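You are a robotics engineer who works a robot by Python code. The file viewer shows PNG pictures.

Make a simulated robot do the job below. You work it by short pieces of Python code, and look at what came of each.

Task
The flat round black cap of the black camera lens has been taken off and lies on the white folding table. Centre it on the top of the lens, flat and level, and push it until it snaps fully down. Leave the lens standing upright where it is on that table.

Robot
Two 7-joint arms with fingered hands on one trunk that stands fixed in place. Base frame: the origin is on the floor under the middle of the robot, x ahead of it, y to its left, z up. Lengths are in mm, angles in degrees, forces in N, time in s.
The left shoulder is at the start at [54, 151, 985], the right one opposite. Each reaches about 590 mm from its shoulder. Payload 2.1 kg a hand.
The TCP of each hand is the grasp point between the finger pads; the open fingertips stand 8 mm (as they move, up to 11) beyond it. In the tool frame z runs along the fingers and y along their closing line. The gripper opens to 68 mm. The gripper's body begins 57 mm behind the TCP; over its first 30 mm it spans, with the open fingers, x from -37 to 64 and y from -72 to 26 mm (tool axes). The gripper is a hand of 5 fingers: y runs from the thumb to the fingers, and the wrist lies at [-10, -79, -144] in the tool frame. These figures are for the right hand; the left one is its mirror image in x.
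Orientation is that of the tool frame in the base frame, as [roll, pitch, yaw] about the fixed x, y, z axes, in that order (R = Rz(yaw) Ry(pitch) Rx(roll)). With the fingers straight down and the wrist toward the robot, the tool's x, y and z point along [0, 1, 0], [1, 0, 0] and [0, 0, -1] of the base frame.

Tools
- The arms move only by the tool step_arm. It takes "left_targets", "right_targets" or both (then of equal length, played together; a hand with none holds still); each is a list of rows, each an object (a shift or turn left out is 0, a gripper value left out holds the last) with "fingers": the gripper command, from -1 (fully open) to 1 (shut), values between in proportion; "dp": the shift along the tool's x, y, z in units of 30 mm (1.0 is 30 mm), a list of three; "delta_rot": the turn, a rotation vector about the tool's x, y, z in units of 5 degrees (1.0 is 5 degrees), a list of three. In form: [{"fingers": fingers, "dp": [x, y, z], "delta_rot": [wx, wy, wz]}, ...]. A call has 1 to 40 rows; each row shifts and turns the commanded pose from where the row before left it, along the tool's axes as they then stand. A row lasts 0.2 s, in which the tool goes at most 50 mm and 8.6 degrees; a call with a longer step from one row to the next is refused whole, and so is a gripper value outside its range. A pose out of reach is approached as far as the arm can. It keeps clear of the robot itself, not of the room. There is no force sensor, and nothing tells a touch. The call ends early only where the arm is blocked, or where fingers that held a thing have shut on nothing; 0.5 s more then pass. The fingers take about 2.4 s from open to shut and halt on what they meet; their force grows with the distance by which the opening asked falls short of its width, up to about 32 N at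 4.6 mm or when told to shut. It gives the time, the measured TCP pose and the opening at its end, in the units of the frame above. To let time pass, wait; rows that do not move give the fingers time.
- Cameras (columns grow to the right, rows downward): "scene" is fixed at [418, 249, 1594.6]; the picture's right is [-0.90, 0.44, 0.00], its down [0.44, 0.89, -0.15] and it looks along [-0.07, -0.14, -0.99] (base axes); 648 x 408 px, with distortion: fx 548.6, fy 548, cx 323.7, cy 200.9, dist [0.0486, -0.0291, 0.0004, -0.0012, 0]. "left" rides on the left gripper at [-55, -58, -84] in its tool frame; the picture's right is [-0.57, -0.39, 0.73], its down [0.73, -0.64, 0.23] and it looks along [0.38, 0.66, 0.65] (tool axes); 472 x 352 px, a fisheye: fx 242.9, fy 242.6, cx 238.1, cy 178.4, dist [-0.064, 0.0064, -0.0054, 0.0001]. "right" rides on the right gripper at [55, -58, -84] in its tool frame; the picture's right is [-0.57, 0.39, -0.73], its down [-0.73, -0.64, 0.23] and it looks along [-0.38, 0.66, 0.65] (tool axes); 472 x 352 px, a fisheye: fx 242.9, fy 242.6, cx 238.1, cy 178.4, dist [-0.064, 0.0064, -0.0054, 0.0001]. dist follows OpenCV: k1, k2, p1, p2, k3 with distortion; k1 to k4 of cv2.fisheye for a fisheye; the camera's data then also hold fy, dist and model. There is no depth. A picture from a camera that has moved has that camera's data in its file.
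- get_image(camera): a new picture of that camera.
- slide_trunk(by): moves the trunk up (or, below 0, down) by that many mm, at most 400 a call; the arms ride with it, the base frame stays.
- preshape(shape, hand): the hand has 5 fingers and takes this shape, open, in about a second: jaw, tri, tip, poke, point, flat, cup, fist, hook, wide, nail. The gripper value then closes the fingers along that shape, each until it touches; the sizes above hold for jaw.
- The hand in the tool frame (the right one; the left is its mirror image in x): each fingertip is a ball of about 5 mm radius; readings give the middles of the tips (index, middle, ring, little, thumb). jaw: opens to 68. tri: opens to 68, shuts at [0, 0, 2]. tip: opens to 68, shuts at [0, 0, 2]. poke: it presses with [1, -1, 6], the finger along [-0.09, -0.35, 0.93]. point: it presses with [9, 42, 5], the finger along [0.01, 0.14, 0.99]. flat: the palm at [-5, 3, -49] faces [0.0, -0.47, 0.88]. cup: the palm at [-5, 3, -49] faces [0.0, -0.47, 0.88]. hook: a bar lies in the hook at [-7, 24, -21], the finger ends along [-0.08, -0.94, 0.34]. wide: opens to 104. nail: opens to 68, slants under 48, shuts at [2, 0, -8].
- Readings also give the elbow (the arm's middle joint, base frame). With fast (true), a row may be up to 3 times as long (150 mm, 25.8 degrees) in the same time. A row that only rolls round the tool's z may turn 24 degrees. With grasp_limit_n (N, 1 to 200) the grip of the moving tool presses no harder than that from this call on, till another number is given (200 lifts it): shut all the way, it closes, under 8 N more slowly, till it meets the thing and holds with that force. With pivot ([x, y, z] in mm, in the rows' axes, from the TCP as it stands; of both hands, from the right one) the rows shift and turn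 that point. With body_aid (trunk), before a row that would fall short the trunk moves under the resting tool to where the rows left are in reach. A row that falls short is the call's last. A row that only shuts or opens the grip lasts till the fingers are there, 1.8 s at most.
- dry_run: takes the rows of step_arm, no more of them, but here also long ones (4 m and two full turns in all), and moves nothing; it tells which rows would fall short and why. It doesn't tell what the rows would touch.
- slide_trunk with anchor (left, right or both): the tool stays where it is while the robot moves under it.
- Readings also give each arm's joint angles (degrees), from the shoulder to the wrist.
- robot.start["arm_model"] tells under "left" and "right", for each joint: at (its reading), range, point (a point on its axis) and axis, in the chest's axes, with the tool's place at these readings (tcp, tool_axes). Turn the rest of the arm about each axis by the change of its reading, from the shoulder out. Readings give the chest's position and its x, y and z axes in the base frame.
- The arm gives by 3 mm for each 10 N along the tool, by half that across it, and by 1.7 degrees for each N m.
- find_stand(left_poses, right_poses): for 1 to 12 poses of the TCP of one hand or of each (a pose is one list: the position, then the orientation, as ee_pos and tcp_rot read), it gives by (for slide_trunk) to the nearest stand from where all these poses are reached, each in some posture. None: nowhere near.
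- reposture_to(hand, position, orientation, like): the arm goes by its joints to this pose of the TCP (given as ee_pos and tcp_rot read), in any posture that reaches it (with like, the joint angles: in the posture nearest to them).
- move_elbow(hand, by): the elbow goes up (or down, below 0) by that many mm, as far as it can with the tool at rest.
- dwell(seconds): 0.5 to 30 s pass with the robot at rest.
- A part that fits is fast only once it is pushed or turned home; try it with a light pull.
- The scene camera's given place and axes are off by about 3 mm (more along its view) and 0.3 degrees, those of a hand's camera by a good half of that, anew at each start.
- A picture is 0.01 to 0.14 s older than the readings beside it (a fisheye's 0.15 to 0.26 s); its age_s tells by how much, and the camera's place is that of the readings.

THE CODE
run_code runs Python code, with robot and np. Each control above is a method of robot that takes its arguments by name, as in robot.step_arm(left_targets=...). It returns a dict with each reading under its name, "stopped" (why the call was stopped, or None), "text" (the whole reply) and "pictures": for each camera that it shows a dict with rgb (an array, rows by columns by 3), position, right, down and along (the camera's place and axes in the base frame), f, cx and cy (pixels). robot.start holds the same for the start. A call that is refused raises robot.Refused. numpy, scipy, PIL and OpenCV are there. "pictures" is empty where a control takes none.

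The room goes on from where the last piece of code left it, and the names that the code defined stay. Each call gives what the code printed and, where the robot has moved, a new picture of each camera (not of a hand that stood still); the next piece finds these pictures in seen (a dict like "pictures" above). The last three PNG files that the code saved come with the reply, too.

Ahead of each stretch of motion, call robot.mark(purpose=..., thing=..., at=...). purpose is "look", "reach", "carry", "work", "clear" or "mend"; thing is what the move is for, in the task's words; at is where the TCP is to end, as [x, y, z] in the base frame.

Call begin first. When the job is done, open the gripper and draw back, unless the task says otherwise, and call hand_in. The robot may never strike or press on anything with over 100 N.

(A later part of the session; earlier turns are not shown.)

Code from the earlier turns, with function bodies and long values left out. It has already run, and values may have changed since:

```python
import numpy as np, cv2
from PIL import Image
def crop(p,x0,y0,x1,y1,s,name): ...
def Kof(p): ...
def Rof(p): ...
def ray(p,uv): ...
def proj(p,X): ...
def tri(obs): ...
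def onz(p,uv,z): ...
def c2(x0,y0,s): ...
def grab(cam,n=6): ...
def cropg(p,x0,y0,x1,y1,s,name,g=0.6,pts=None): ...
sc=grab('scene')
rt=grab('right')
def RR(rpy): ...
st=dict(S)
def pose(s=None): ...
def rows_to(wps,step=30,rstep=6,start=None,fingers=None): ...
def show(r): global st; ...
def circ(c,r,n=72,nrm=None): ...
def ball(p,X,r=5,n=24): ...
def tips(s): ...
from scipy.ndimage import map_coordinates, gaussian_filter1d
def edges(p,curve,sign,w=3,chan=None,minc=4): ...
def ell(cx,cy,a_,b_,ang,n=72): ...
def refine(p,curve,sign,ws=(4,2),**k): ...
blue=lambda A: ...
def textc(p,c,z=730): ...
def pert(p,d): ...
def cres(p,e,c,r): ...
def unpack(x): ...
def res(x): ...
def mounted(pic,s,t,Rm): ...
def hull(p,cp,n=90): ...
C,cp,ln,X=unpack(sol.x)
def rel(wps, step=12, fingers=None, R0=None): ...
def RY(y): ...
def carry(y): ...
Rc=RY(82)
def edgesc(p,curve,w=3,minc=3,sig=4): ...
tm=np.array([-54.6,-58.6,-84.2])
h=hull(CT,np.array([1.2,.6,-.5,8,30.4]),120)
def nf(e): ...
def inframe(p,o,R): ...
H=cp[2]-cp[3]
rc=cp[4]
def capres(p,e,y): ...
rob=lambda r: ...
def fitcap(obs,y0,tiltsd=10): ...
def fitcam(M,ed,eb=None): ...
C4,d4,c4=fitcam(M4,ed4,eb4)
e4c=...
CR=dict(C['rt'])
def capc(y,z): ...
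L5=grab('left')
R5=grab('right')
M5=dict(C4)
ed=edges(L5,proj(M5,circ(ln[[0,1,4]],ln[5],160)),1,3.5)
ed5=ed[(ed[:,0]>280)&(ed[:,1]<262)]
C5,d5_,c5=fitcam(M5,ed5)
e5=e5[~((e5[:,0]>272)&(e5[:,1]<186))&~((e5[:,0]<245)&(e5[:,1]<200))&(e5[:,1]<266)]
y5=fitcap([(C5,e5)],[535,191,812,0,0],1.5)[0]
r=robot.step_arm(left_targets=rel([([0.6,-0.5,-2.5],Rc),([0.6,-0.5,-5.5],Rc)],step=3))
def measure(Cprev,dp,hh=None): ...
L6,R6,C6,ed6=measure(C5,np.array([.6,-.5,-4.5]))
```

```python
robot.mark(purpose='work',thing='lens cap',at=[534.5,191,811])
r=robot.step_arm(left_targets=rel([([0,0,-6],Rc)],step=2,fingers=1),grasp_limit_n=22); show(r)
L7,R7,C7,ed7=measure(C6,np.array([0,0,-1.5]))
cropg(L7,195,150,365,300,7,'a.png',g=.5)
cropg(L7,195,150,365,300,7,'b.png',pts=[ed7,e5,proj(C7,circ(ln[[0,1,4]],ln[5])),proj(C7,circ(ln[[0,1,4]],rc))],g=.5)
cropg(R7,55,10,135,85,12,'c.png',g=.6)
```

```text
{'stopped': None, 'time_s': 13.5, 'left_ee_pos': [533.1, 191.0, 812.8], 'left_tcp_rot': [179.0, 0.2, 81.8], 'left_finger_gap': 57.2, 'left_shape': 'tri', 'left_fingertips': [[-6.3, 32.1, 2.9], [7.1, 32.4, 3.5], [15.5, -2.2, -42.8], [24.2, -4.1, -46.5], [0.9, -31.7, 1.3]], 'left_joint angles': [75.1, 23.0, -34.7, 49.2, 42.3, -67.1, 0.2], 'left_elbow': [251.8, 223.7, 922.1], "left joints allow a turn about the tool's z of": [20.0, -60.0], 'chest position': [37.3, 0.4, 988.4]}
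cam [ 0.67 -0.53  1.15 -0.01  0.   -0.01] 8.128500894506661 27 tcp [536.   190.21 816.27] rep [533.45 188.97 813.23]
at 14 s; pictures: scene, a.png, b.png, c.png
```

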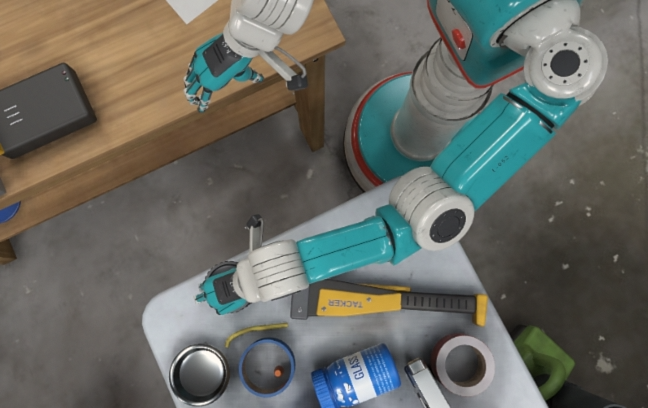

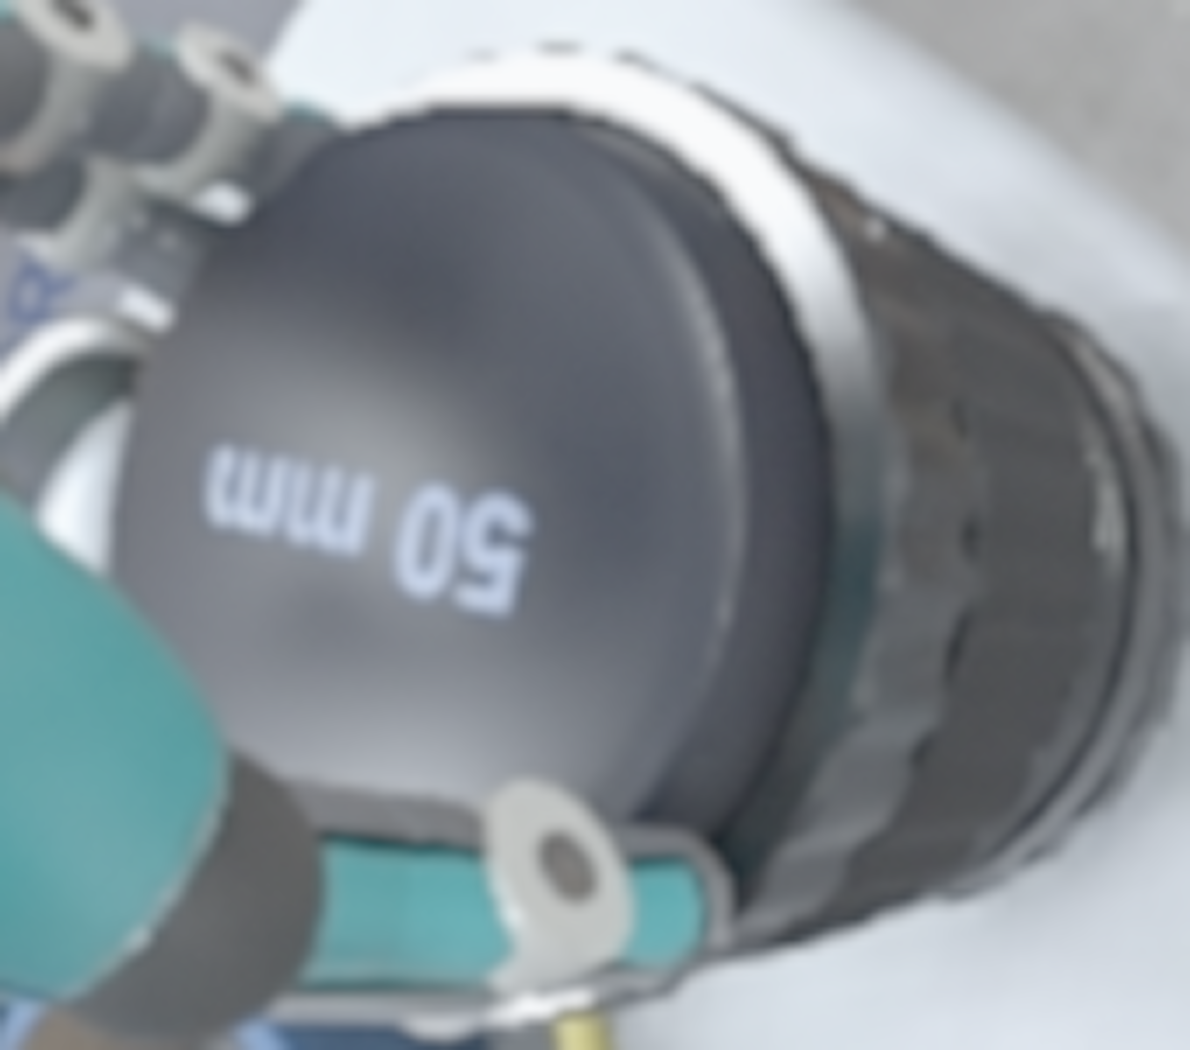

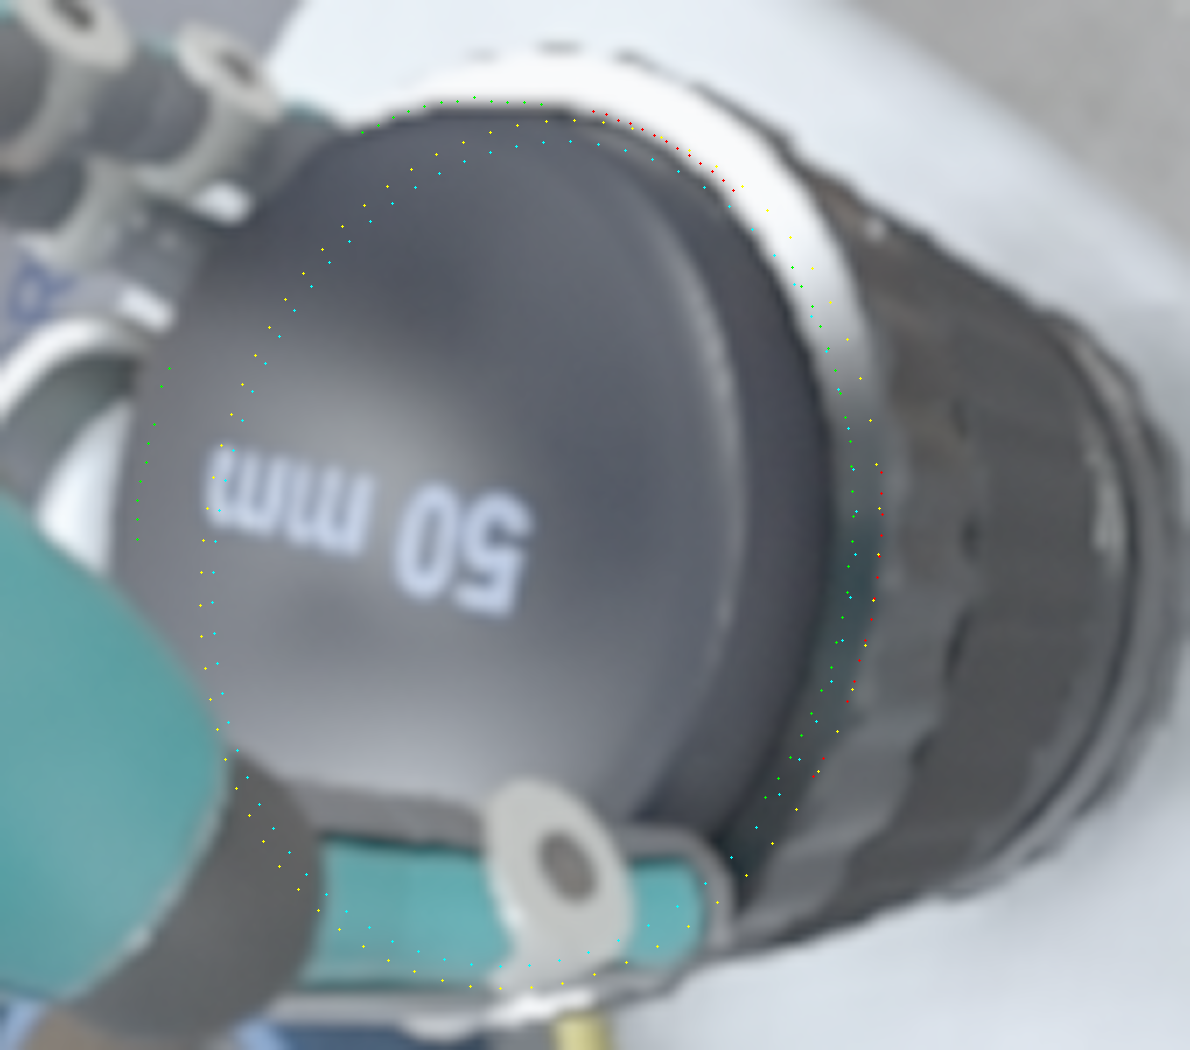

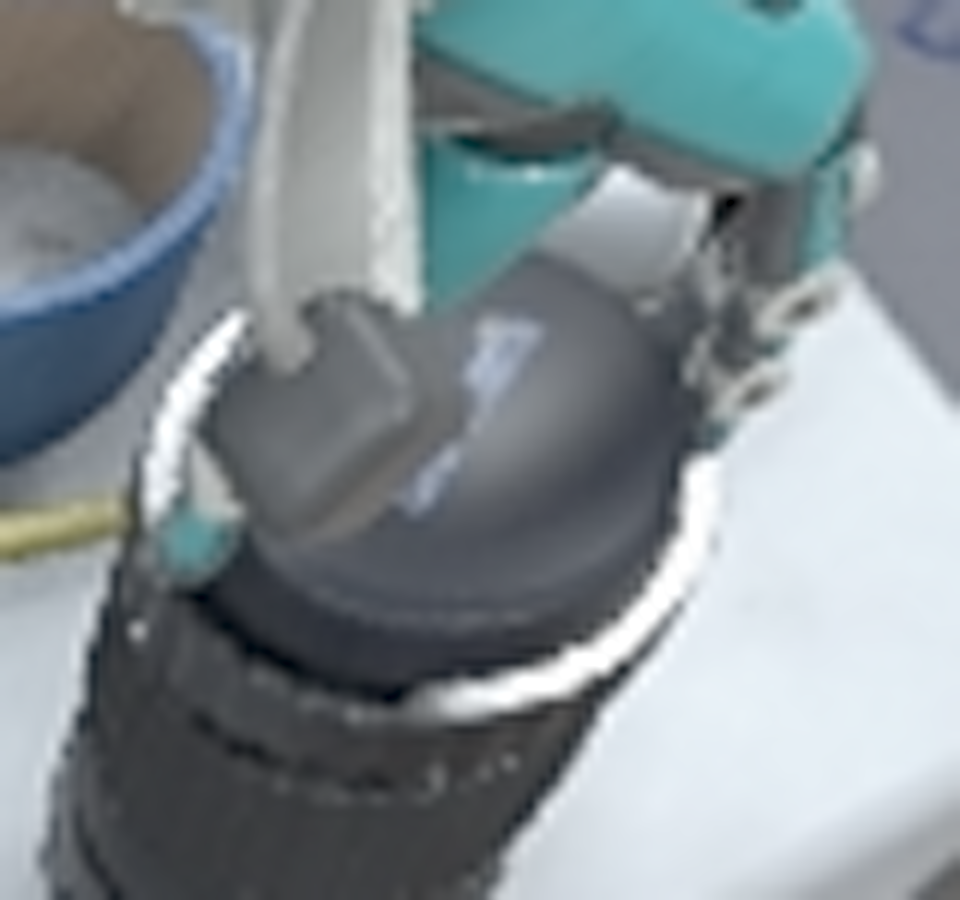

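```python
L7,R7,C7,ed7=measure(C6,np.array([0,0,-5.5]))
M=C7
ed7=edges(L7,proj(M,circ(ln[[0,1,4]],ln[5],160)),1,2);ed7=ed7[(ed7[:,0]>272)&(ed7[:,1]<262)]
C7,d,c_=fitcam(M,ed7);print(d,c_,C7['position']-pose()[1].apply(tm))
e7=nf(edgesc(L7,h+[-3,0.5],2.5,minc=3)); e7=e7[(e7[:,0]<262)&~((e7[:,0]<245)&(e7[:,1]<195))]
print(fitcap([(C7,e7)],[535,191,807,0,0],.01))
def tcen(p):
    B=p['avg'][200:245,220:282].mean(2).astype(np.float32)
    B=cv2.morphologyEx(B,cv2.MORPH_TOPHAT,np.ones((13,13),np.uint8));W=np.clip(B-35,0,None);Y,X_=np.mgrid[200:245,220:282]
    return np.array([(W*X_).sum(),(W*Y).sum()])/W.sum()
for n,(L,Cn) in dict(L5=(L5,C5),L6=(L6,C6),L7=(L7,C7)).items(): print(n,tcen(L),onz(Cn,tcen(L),819))
cropg(L7,195,150,365,300,7,'b.png',pts=[ed7,e7,proj(C7,circ(ln[[0,1,4]],ln[5])),proj(C7,circ(ln[[0,1,4]],rc)),proj(C7,circ(ln[[0,1,4]]+[0,0,H],rc))],g=.4)
S7=grab('scene')
cropg(S7,185,245,285,325,10,'a.png',g=.6,pts=[proj(C['sc'],circ(ln[[0,1,4]],ln[5])),proj(C['sc'],circ(ln[[0,1,4]]+[0,0,H],rc))])
print(R7['position'],R6['position'],rt['position'])
cropg(R7,55,10,135,85,12,'c.png',g=.6,pts=[proj(CR,circ(ln[[0,1,4]],ln[5])),proj(CR,circ(ln[[0,1,4]]+[0,0,H],rc))])
```

```text
cam [ 0.09 -0.7   0.61 -0.01 -0.01 -0.01] 1.6152544433142573 35 tcp [535.42 190.03 811.74] rep [533.45 188.97 813.23]
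[-0.21 -0.06  0.33 -0.    0.    0.  ] 1.50055304126304 [535.21 189.97 812.07]
(array([535.3 , 192.48, 806.42,   0.  ,  -0.  ]), array([2.91, 1.09, 2.24, 0.01, 0.01]), np.float64(2.617697658895512))
L5 [252.47 224.7 ] [[535.69 193.39 819.  ]]
L6 [252.4  224.65] [[533.61 190.73 819.  ]]
L7 [249.61 225.35] [[530.89 188.74 819.  ]]
[ 356.5   49.4 1047.4] [ 357.8   50.2 1048. ] [ 357.7   50.  1048. ]
at 14 s; pictures: b.png, a.png, c.png
```

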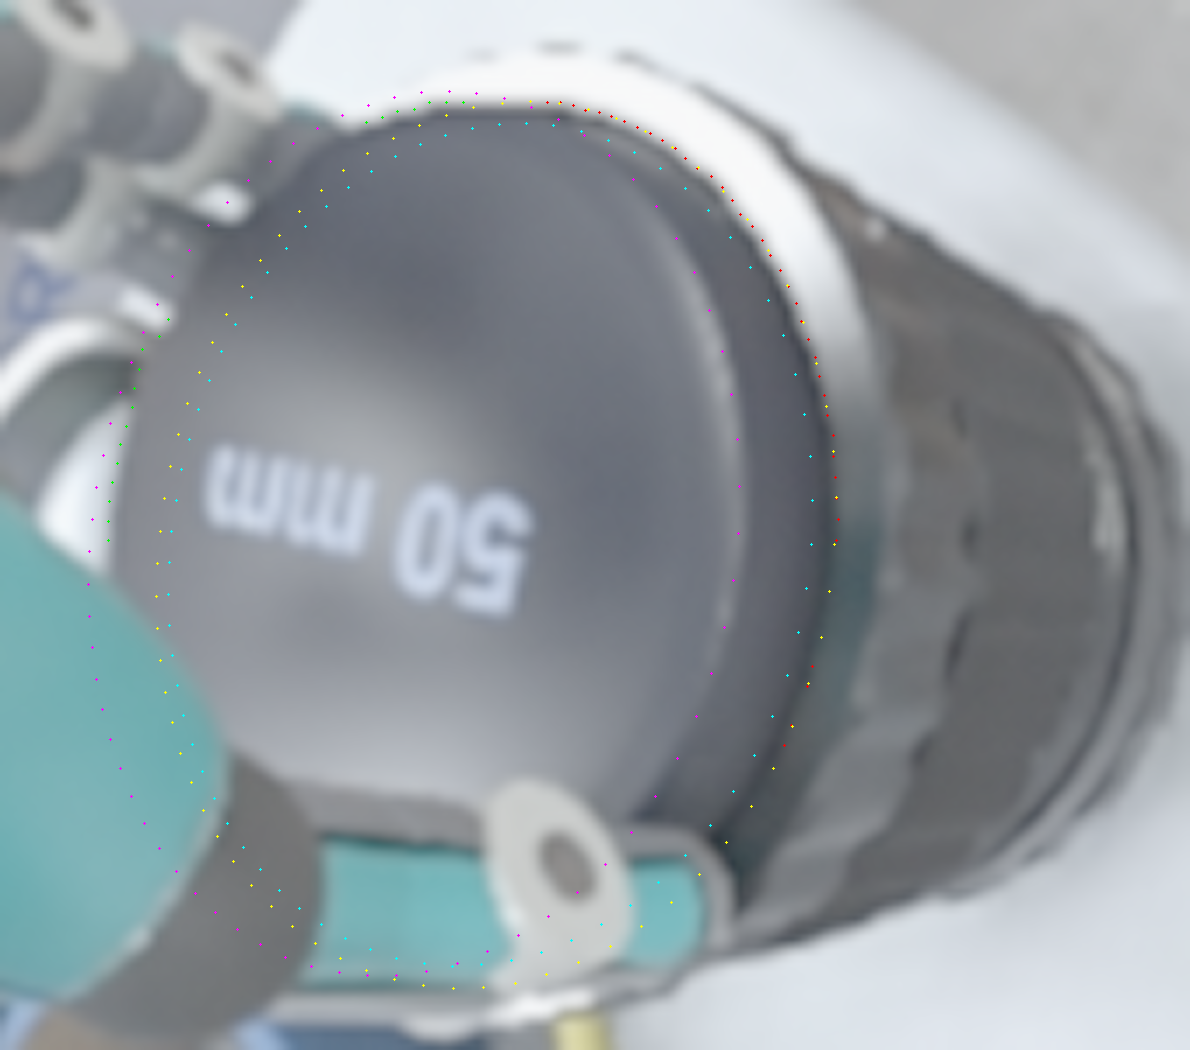

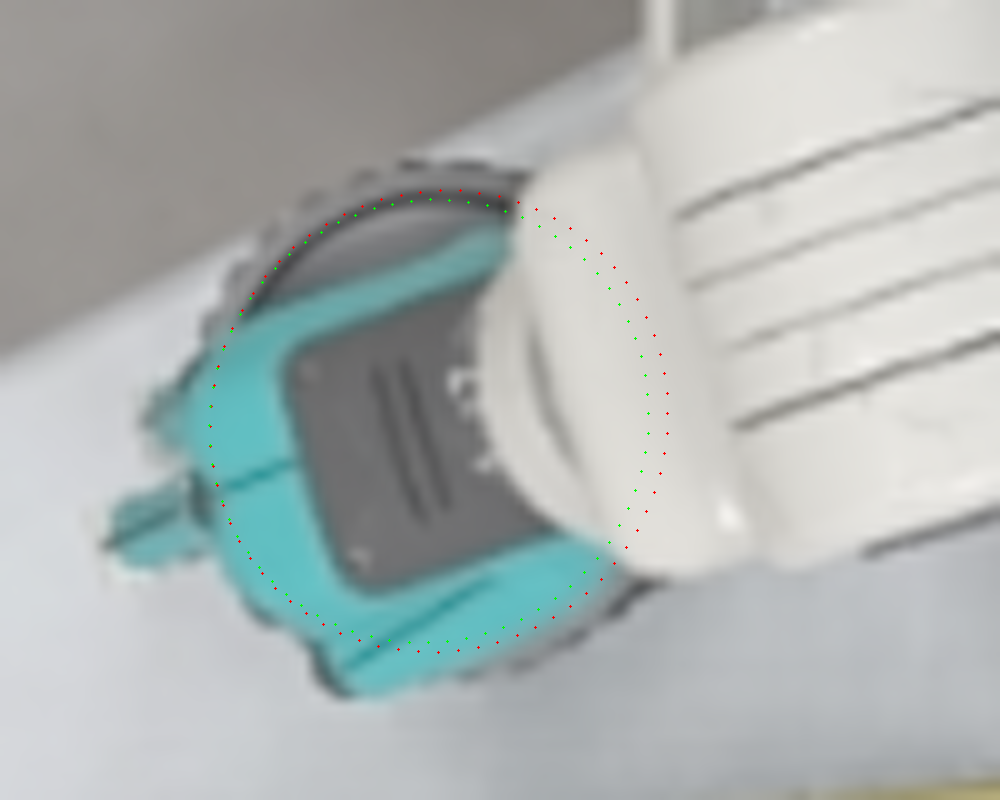

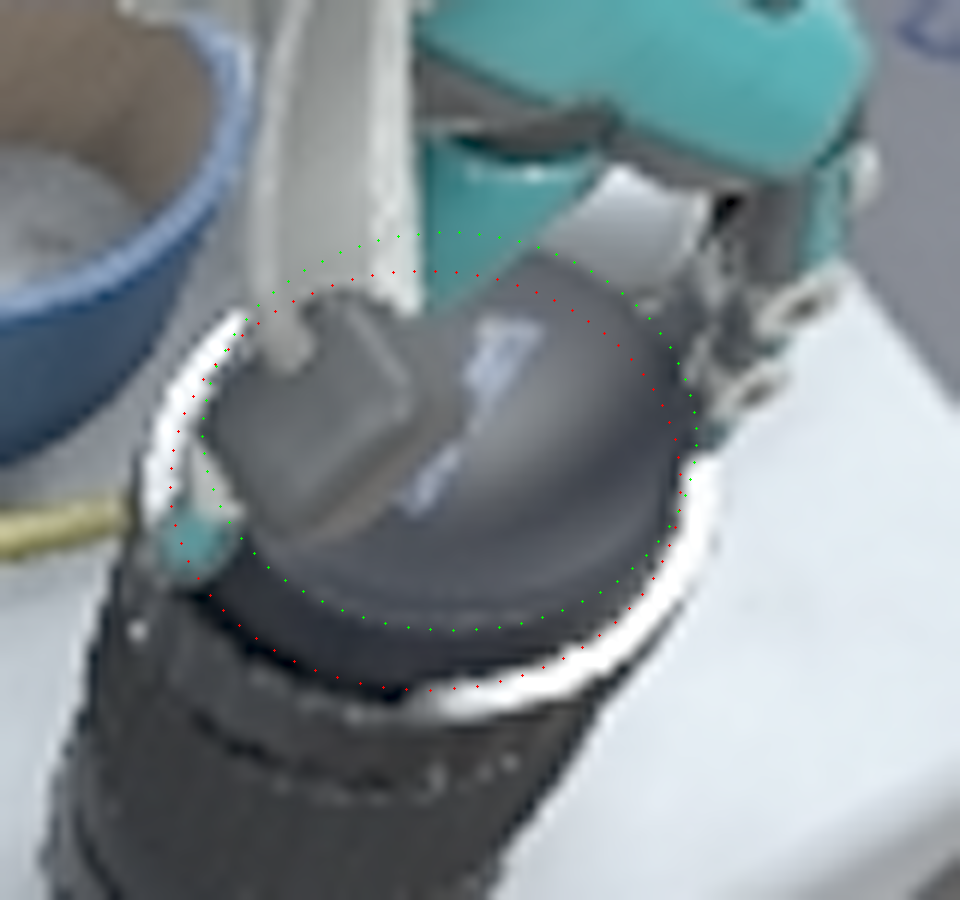

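```python
def prof(pic,cam,c,a0,a1,rs):
    t=np.radians(np.linspace(a0,a1,25));G=pic['avg'].mean(2);o=[]
    for r_ in rs:
        uv=proj(cam,np.array(c)+r_*np.c_[np.cos(t),np.sin(t),0*t]);o.append(map_coordinates(G,[uv[:,1],uv[:,0]],order=3).mean())
    return np.array(o)
rs=np.arange(24,37,.5)
lc=ln[[0,1,4]]
np.set_printoptions(precision=1,linewidth=200)
print(rs)
for a0,a1 in((-125,-105),(-105,-85),(-85,-68)):
    print(a0,a1)
    print(' now ',prof(S7,C['sc'],lc+[0,0,7],a0,a1,rs).round())
    print(' lens',prof(sc,C['sc'],lc+[0,0,7],a0,a1,rs).round())
for a0 in range(0,360,60): print('cap',a0,prof(sc,C['sc'],cp[:3],a0,a0+30,rs).round())
cropg(S7,200,255,250,285,20,'a.png',g=.7)
cropg(sc,200,255,250,285,20,'b.png',g=.7)
np.set_printoptions(precision=2)
```

```text
[24.  24.5 25.  25.5 26.  26.5 27.  27.5 28.  28.5 29.  29.5 30.  30.5 31.  31.5 32.  32.5 33.  33.5 34.  34.5 35.  35.5 36.  36.5]
-125 -105
 now  [ 74.  73.  72.  72.  72.  73.  76.  82.  87.  87.  79.  67.  53.  43.  41.  47.  61.  75.  85.  87.  85.  78.  74.  78.  94. 114.]
 lens [ 40.  40.  42.  44.  46.  46.  46.  46.  46.  45.  44.  42.  41.  43.  49.  63.  82. 100. 111. 115. 111. 101.  91.  89.  99. 115.]
-105 -85
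 now  [70. 71. 73. 74. 77. 80. 85. 91. 94. 91. 81. 65. 49. 43. 49. 63. 79. 89. 92. 91. 88. 86. 85. 87. 92. 97.]
 lens [ 40.  41.  44.  46.  47.  47.  46.  46.  46.  45.  42.  38.  37.  44.  60.  81.  99. 110. 113. 111. 106.  99.  94.  92.  93.  97.]
-85 -68
 now  [ 70.  66.  63.  63.  63.  65.  67.  70.  69.  64.  54.  43.  39.  46.  61.  77.  90.  96.  97.  97.  97.  99. 102. 105. 107. 107.]
 lens [ 40.  42.  45.  47.  47.  47.  47.  47.  45.  42.  37.  35.  39.  53.  73.  92. 106. 112. 113. 111. 109. 107. 106. 106. 106. 106.]
cap 0 [ 55.  55.  56.  57.  60.  63.  66.  68.  67.  65.  63.  65.  72.  81.  89.  94.  97.  98.  99.  99.  99. 100. 101. 102. 103. 105.]
cap 60 [60. 60. 61. 63. 66. 71. 77. 83. 86. 83. 74. 62. 51. 45. 46. 50. 54. 57. 58. 59. 59. 60. 60. 60. 60. 60.]
cap 120 [ 51.  52.  52.  53.  54.  54.  55.  54.  52.  51.  53.  61.  75.  92. 107. 117. 123. 125. 125. 125. 126. 127. 128. 129. 130. 132.]
cap 180 [ 38.  38.  37.  37.  37.  37.  38.  38.  38.  40.  45.  55.  70.  88. 105. 117. 124. 127. 129. 131. 133. 136. 139. 142. 145. 148.]
cap 240 [ 59.  60.  60.  61.  62.  63.  63.  62.  60.  58.  58.  64.  76.  92. 107. 118. 125. 129. 132. 135. 139. 143. 147. 150. 154. 157.]
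cap 300 [ 55.  55.  56.  57.  57.  57.  56.  53.  51.  51.  58.  73.  94. 116. 133. 143. 146. 146. 147. 148. 149. 151. 153. 154. 156. 158.]
at 14 s; pictures: a.png, b.png
```

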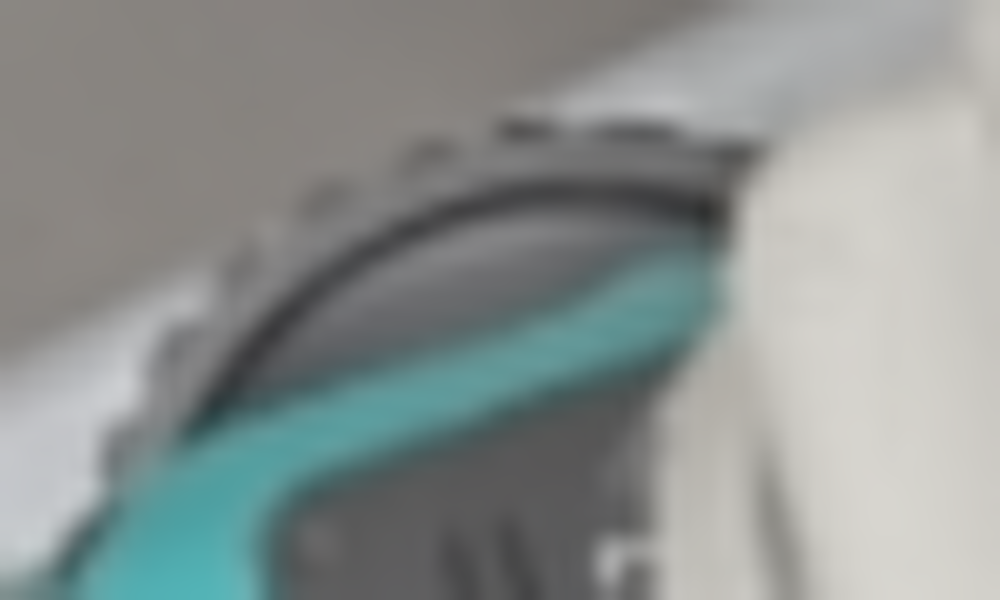

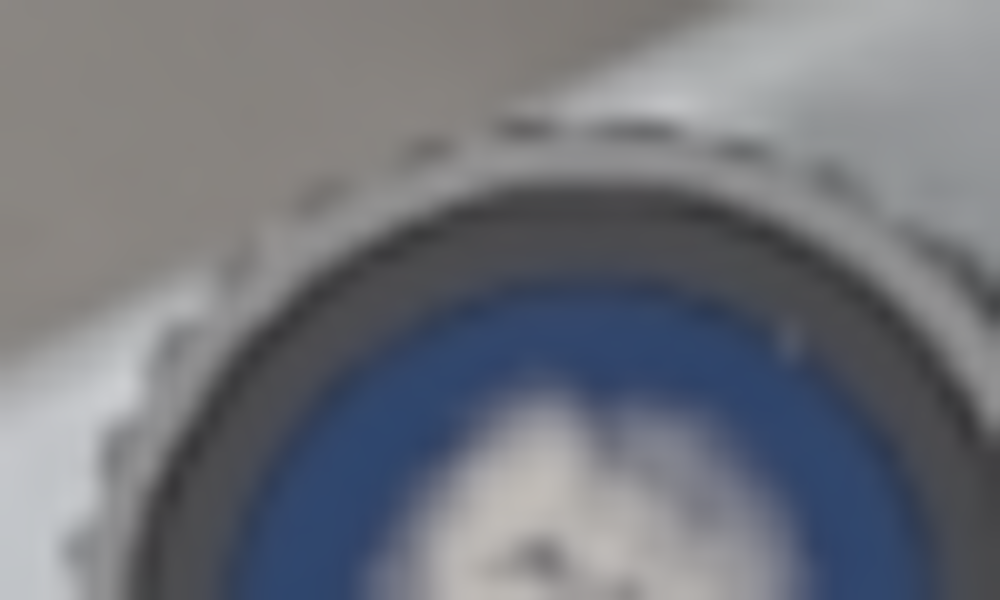

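```python
def stretch(p,x0,y0,x1,y1,s,lo,hi):
    A=cv2.resize(p['avg'][y0:y1,x0:x1].astype(np.float32),None,fx=s,fy=s,interpolation=cv2.INTER_CUBIC)
    return (255*np.clip((A-lo)/(hi-lo),0,1)).astype(np.uint8)
Image.fromarray(np.hstack([stretch(L,272,160,335,285,7,0,60) for L in(L5,L6,L7)])).save('a.png')
Image.fromarray(np.hstack([stretch(L,62,35,120,78,9,0,80) for L in(R6,R7)])).save('b.png')
```

```text
at 14 s; pictures: a.png, b.png
```

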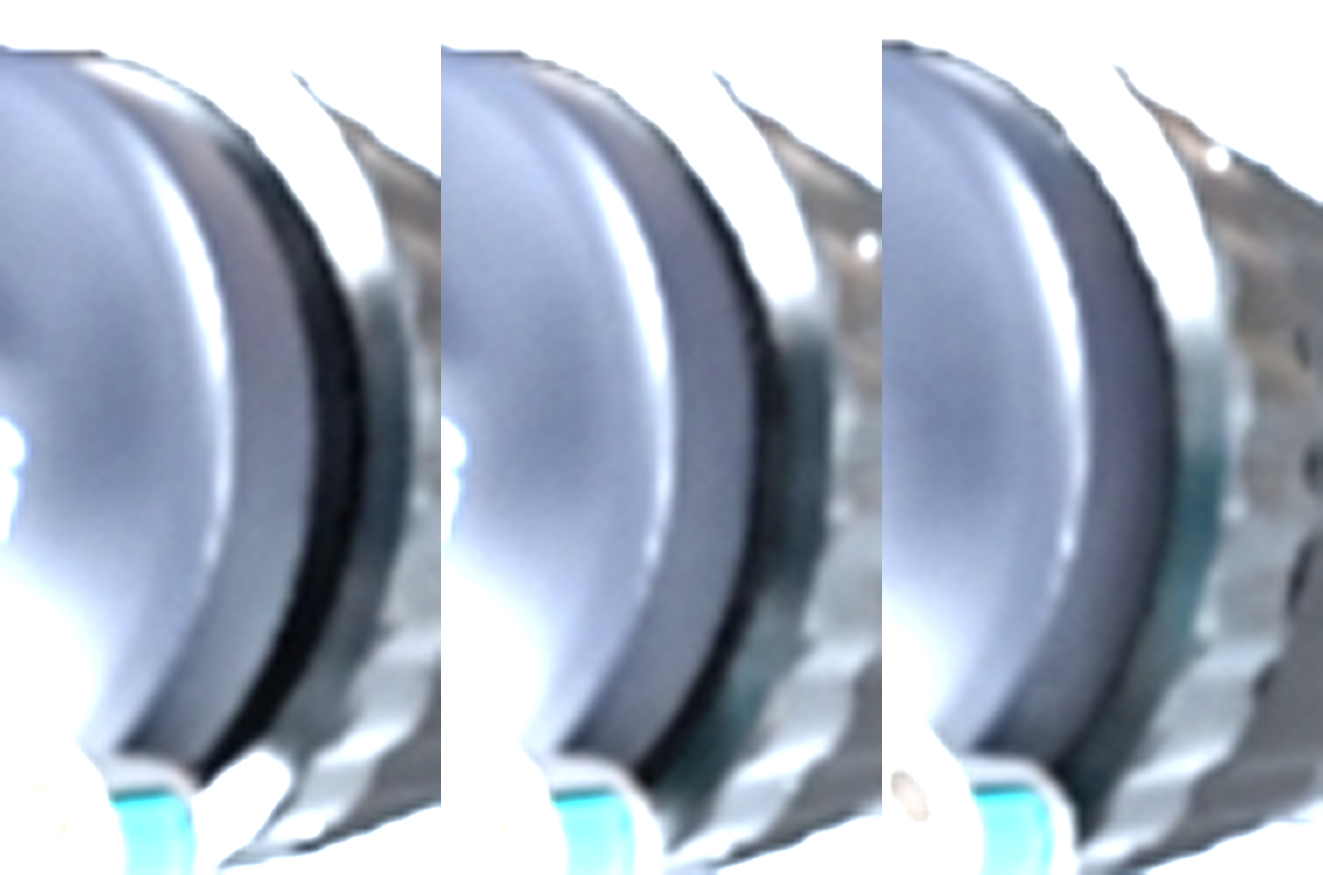

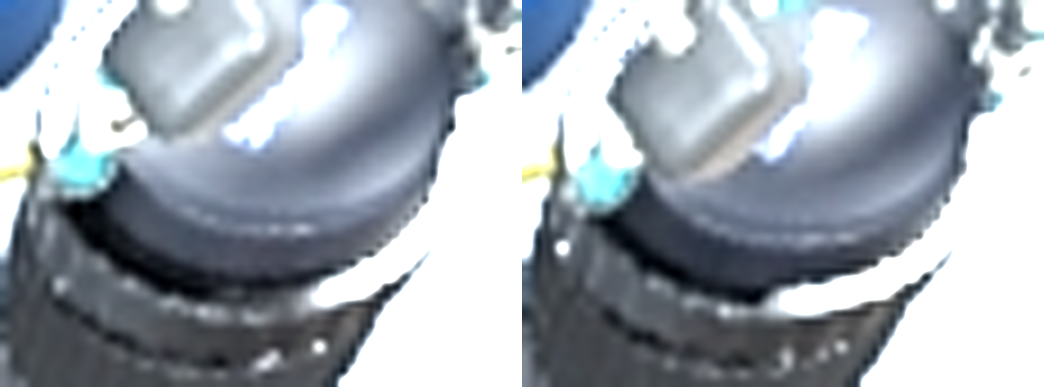

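```python
robot.mark(purpose='work',thing='lens cap',at=[534,191,809])
r=robot.step_arm(left_targets=rel([([0.3,0.8,-7.5],Rc)],step=2.6,fingers=1),grasp_limit_n=30); show(r)
L8,R8,C8,ed8=measure(C7,np.array([0,0,-2.5]));S8=grab('scene')
print(tcen(L8),onz(C8,tcen(L8),819))
cropg(L8,195,150,365,300,7,'a.png',pts=[ed8,proj(C8,circ(ln[[0,1,4]],ln[5]))],g=.5)
cropg(S8,185,245,285,325,10,'b.png',g=.6,pts=[proj(C['sc'],circ(ln[[0,1,4]],ln[5]))])
cropg(R8,45,10,135,110,9,'c.png',g=.6)
```

```text
{'stopped': None, 'time_s': 14.4, 'left_ee_pos': [535.1, 190.3, 812.6], 'left_tcp_rot': [178.8, 0.0, 81.9], 'left_finger_gap': 52.0, 'left_shape': 'tri', 'left_fingertips': [[-7.3, 29.5, 3.3], [5.9, 31.8, 2.0], [15.5, -2.2, -42.8], [24.2, -4.1, -46.5], [0.9, -31.7, 1.3]], 'left_joint angles': [75.6, 22.4, -34.7, 47.2, 42.2, -66.1, -0.6], 'left_elbow': [252.2, 223.4, 920.5], "left joints allow a turn about the tool's z of": [20.0, -60.0], 'chest position': [35.9, 0.7, 987.7]}
cam [ 0.47  0.39  1.04  0.   -0.02  0.  ] 1.1482799835866047 19 tcp [535.93 190.72 811.01] rep [534.4  190.93 811.23]
[250.55 225.94] [[529.58 188.11 819.  ]]
at 14 s; pictures: scene, left, a.png, b.png, c.png
```

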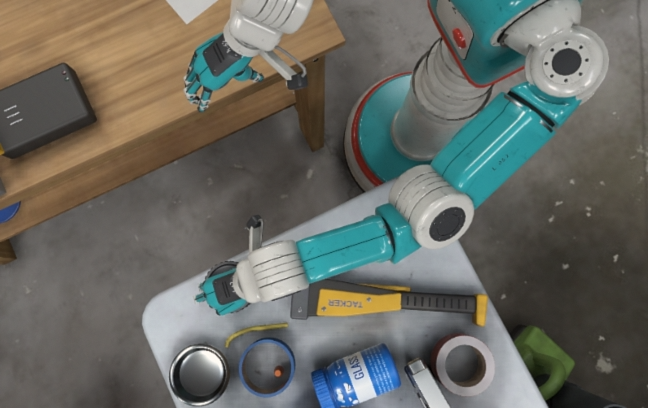

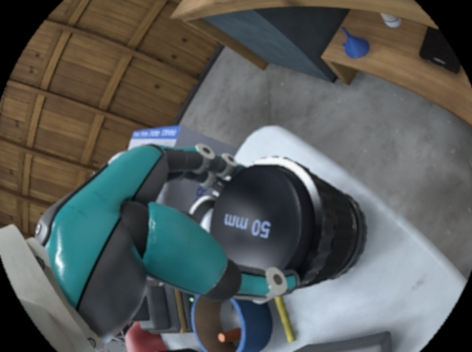

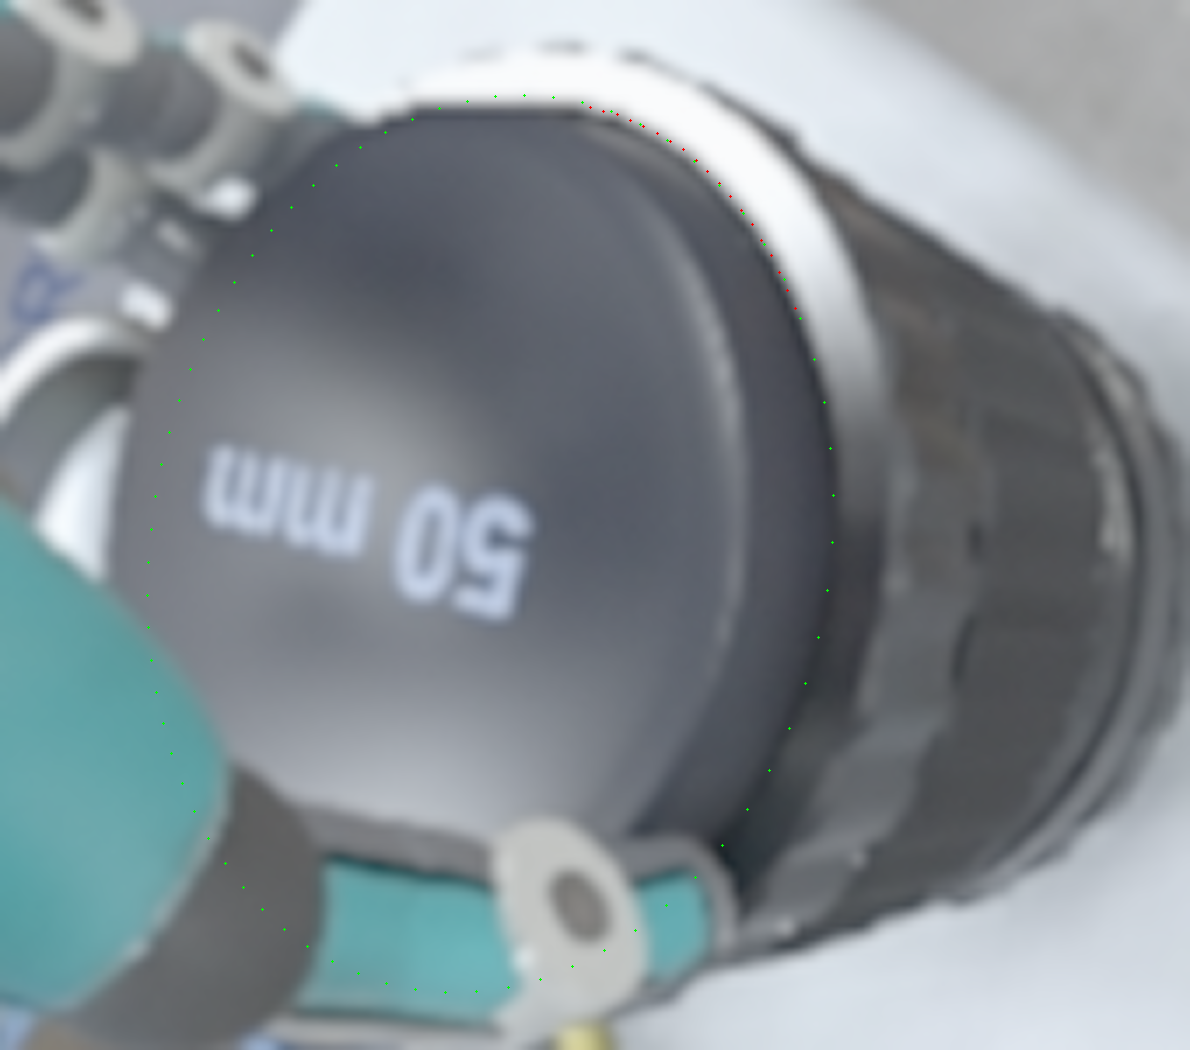

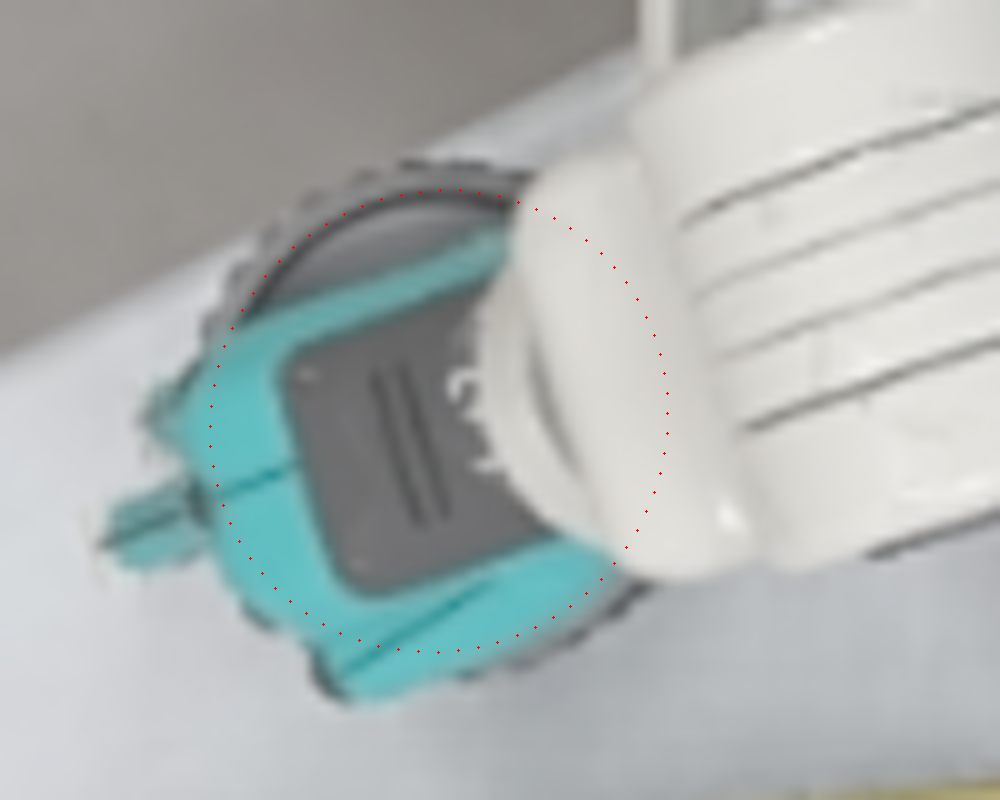

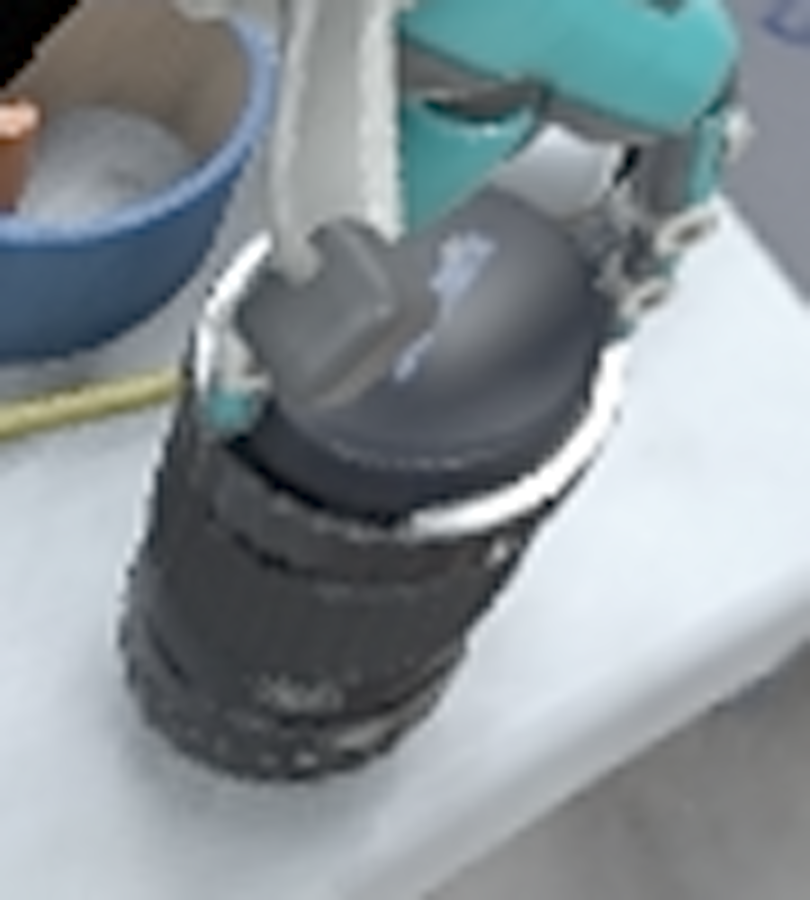

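```python
robot.mark(purpose='work',thing='lens cap',at=[534.5,191,816])
r=robot.step_arm(left_targets=rel([([-0.3,-0.8,15.5],Rc)],step=4,fingers=1),grasp_limit_n=14); show(r)
L9,R9,C9,ed9=measure(C7,np.array([0,0.5,4.5]));S9=grab('scene')
print(tcen(L9),onz(C9,tcen(L9),819))
cropg(L9,195,150,365,300,7,'a.png',pts=[ed9,proj(C9,circ(ln[[0,1,4]],ln[5]))],g=.5)
Image.fromarray(np.hstack([stretch(L,272,160,335,285,7,0,60) for L in(L6,L7,L9)])).save('b.png')
Image.fromarray(np.hstack([stretch(L,50,15,125,105,6,0,160) for L in(R6,R7,R9)])).save('c.png')
```

```text
{'stopped': None, 'time_s': 15.4, 'left_ee_pos': [533.6, 190.5, 813.8], 'left_tcp_rot': [179.4, 0.0, 81.8], 'left_finger_gap': 54.0, 'left_shape': 'tri', 'left_fingertips': [[-5.8, 32.2, 2.9], [5.9, 33.0, 2.3], [15.5, -2.2, -42.8], [24.2, -4.1, -46.5], [0.9, -31.7, 1.3]], 'left_joint angles': [75.3, 23.3, -34.5, 50.3, 42.1, -68.3, 0.7], 'left_elbow': [252.6, 224.1, 921.7], "left joints allow a turn about the tool's z of": [20.0, -60.0], 'chest position': [40.3, 0.4, 988.6]}
cam [-0.06 -0.45 -1.66 -0.    0.02 -0.  ] 1.7460788897704627 21 tcp [534.61 190.39 814.68] rep [534.82 190.64 814.21]
[250.27 225.83] [[532.62 190.28 819.  ]]
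at 15 s; pictures: scene, a.png, b.png, c.png
```

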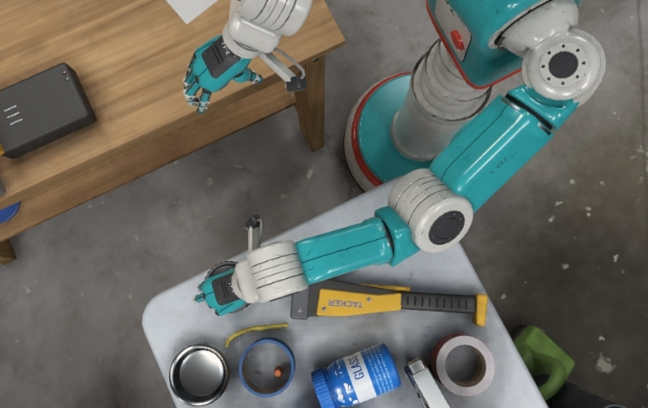

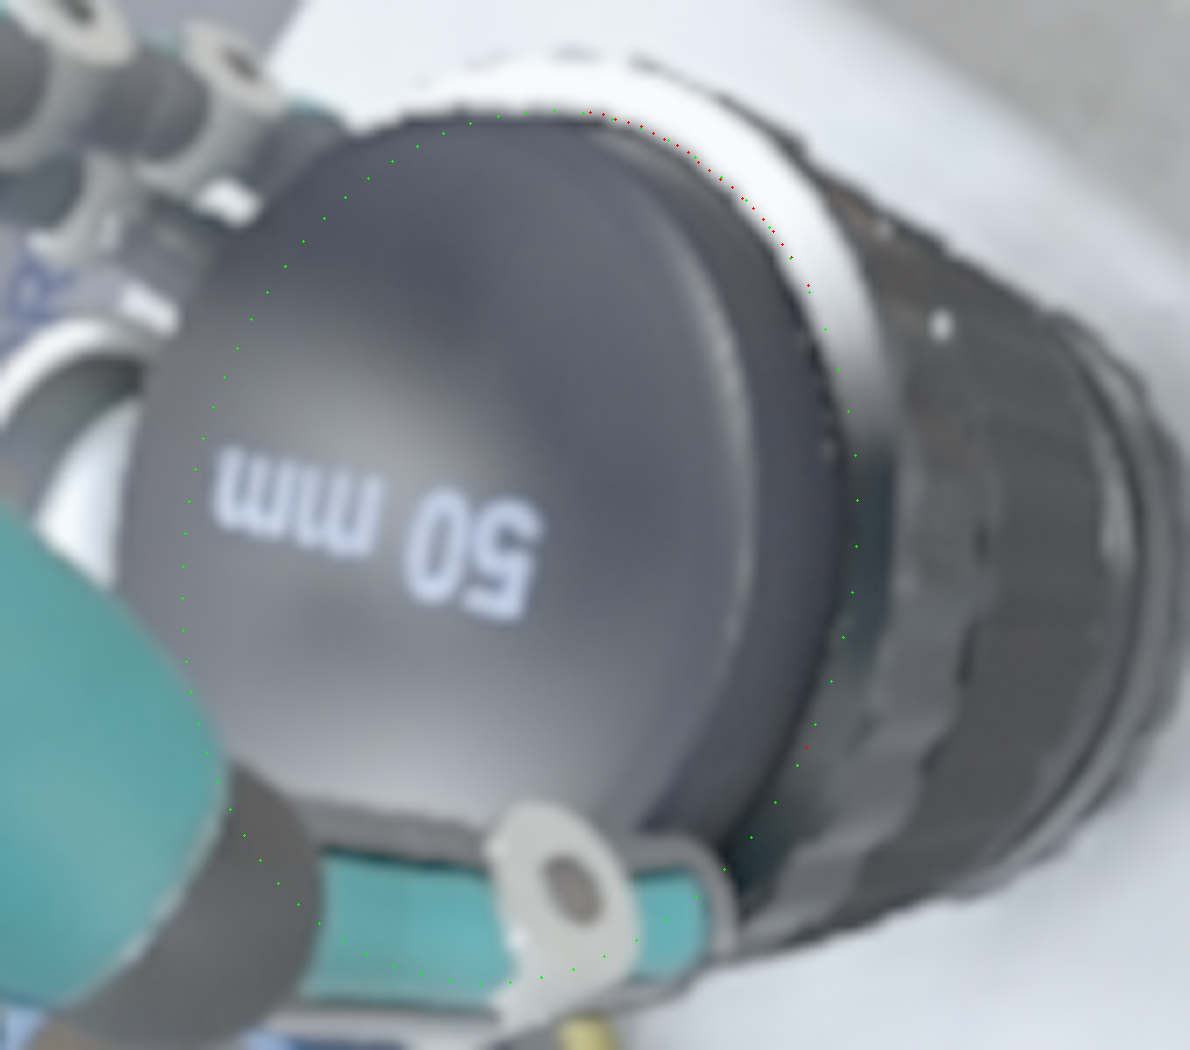

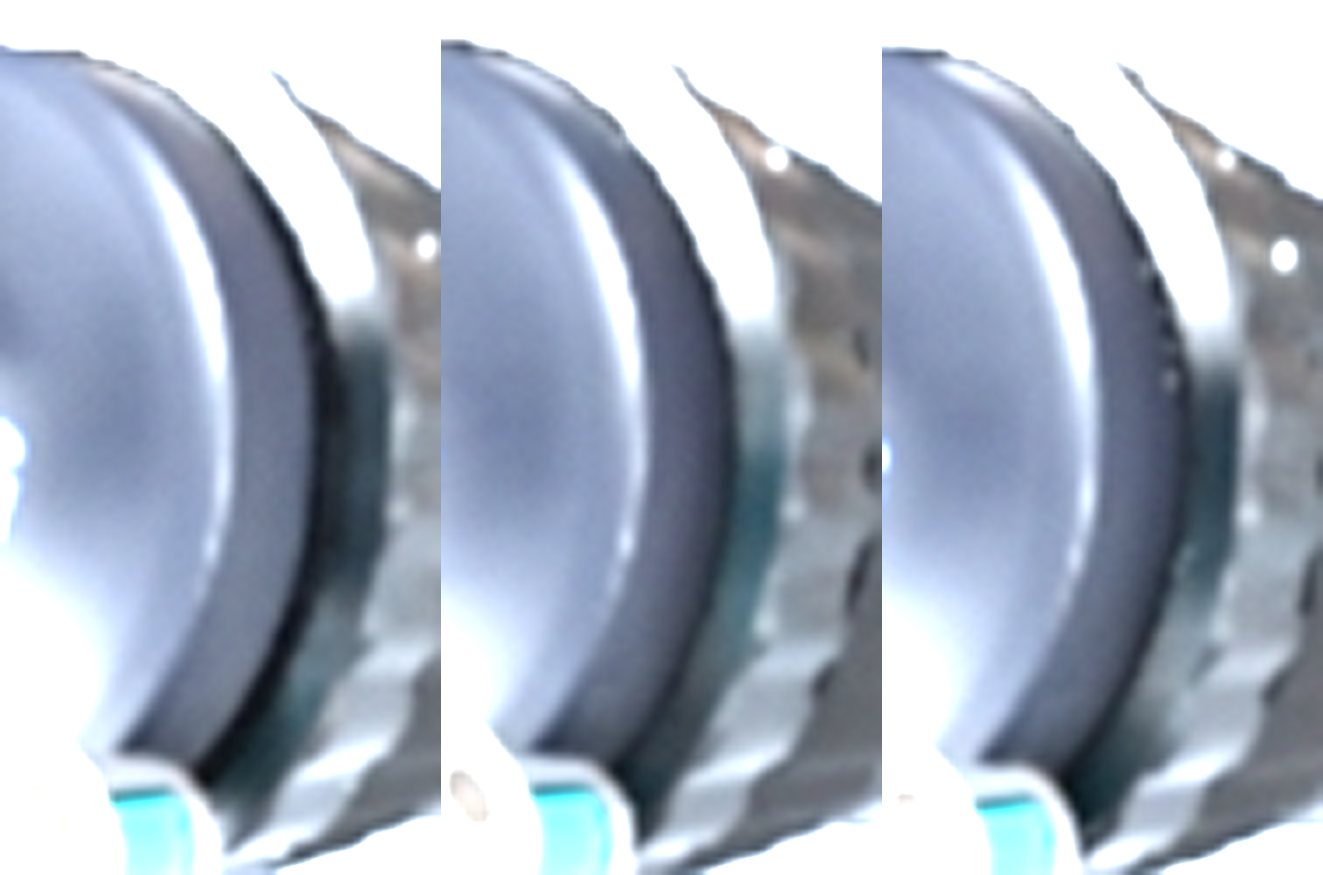

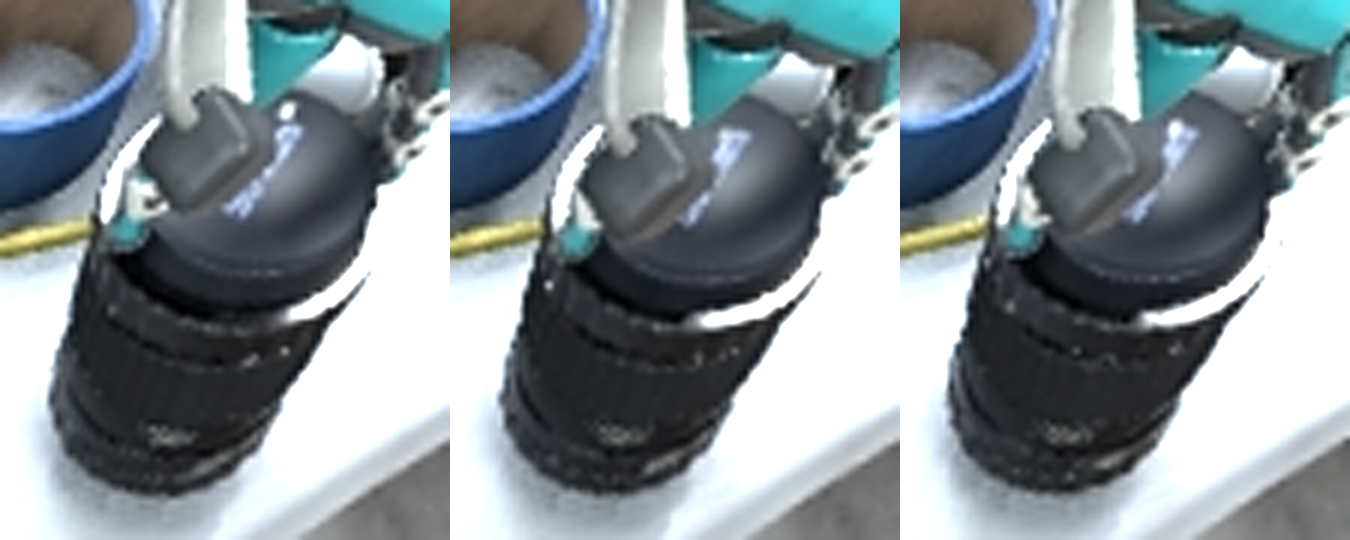

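```python
r=robot.step_arm(left_targets=rel([([0,0,3.5],Rc)],step=2)); show(r)
L10,R10,C10,ed10=measure(C9,np.array([0,0,2]));S10=grab('scene')
print(tcen(L10),onz(C10,tcen(L10),819))
cropg(L10,195,150,385,300,6,'a.png',pts=[ed10,proj(C10,circ(ln[[0,1,4]],ln[5]))],g=.5)
Image.fromarray(np.hstack([stretch(L,272,160,335,285,7,0,60) for L in(L7,L9,L10)])).save('b.png')
Image.fromarray(np.hstack([stretch(L,50,15,125,105,6,0,160) for L in(R7,R9,R10)])).save('c.png')
```

```text
{'stopped': None, 'time_s': 16.3, 'left_ee_pos': [535.1, 190.8, 818.7], 'left_tcp_rot': [179.4, 0.0, 81.9], 'left_finger_gap': 54.0, 'left_shape': 'tri', 'left_fingertips': [[-5.8, 32.2, 2.9], [5.9, 33.0, 2.3], [15.1, -1.9, -43.0], [24.2, -4.1, -46.5], [0.9, -31.7, 1.3]], 'left_joint angles': [75.5, 23.5, -34.4, 50.8, 42.2, -68.9, 0.8], 'left_elbow': [249.2, 225.8, 924.4], "left joints allow a turn about the tool's z of": [20.0, -60.0], 'chest position': [40.5, 0.5, 988.7]}
cam [ 0.81  0.54 -1.58  0.01  0.02 -0.  ] 3.629887722880865 41 tcp [535.34 191.05 815.1 ] rep [535.04 192.36 818.21]
[251.57 225.58] [[533.18 190.44 819.  ]]
at 16 s; pictures: scene, left, a.png, b.png, c.png
```

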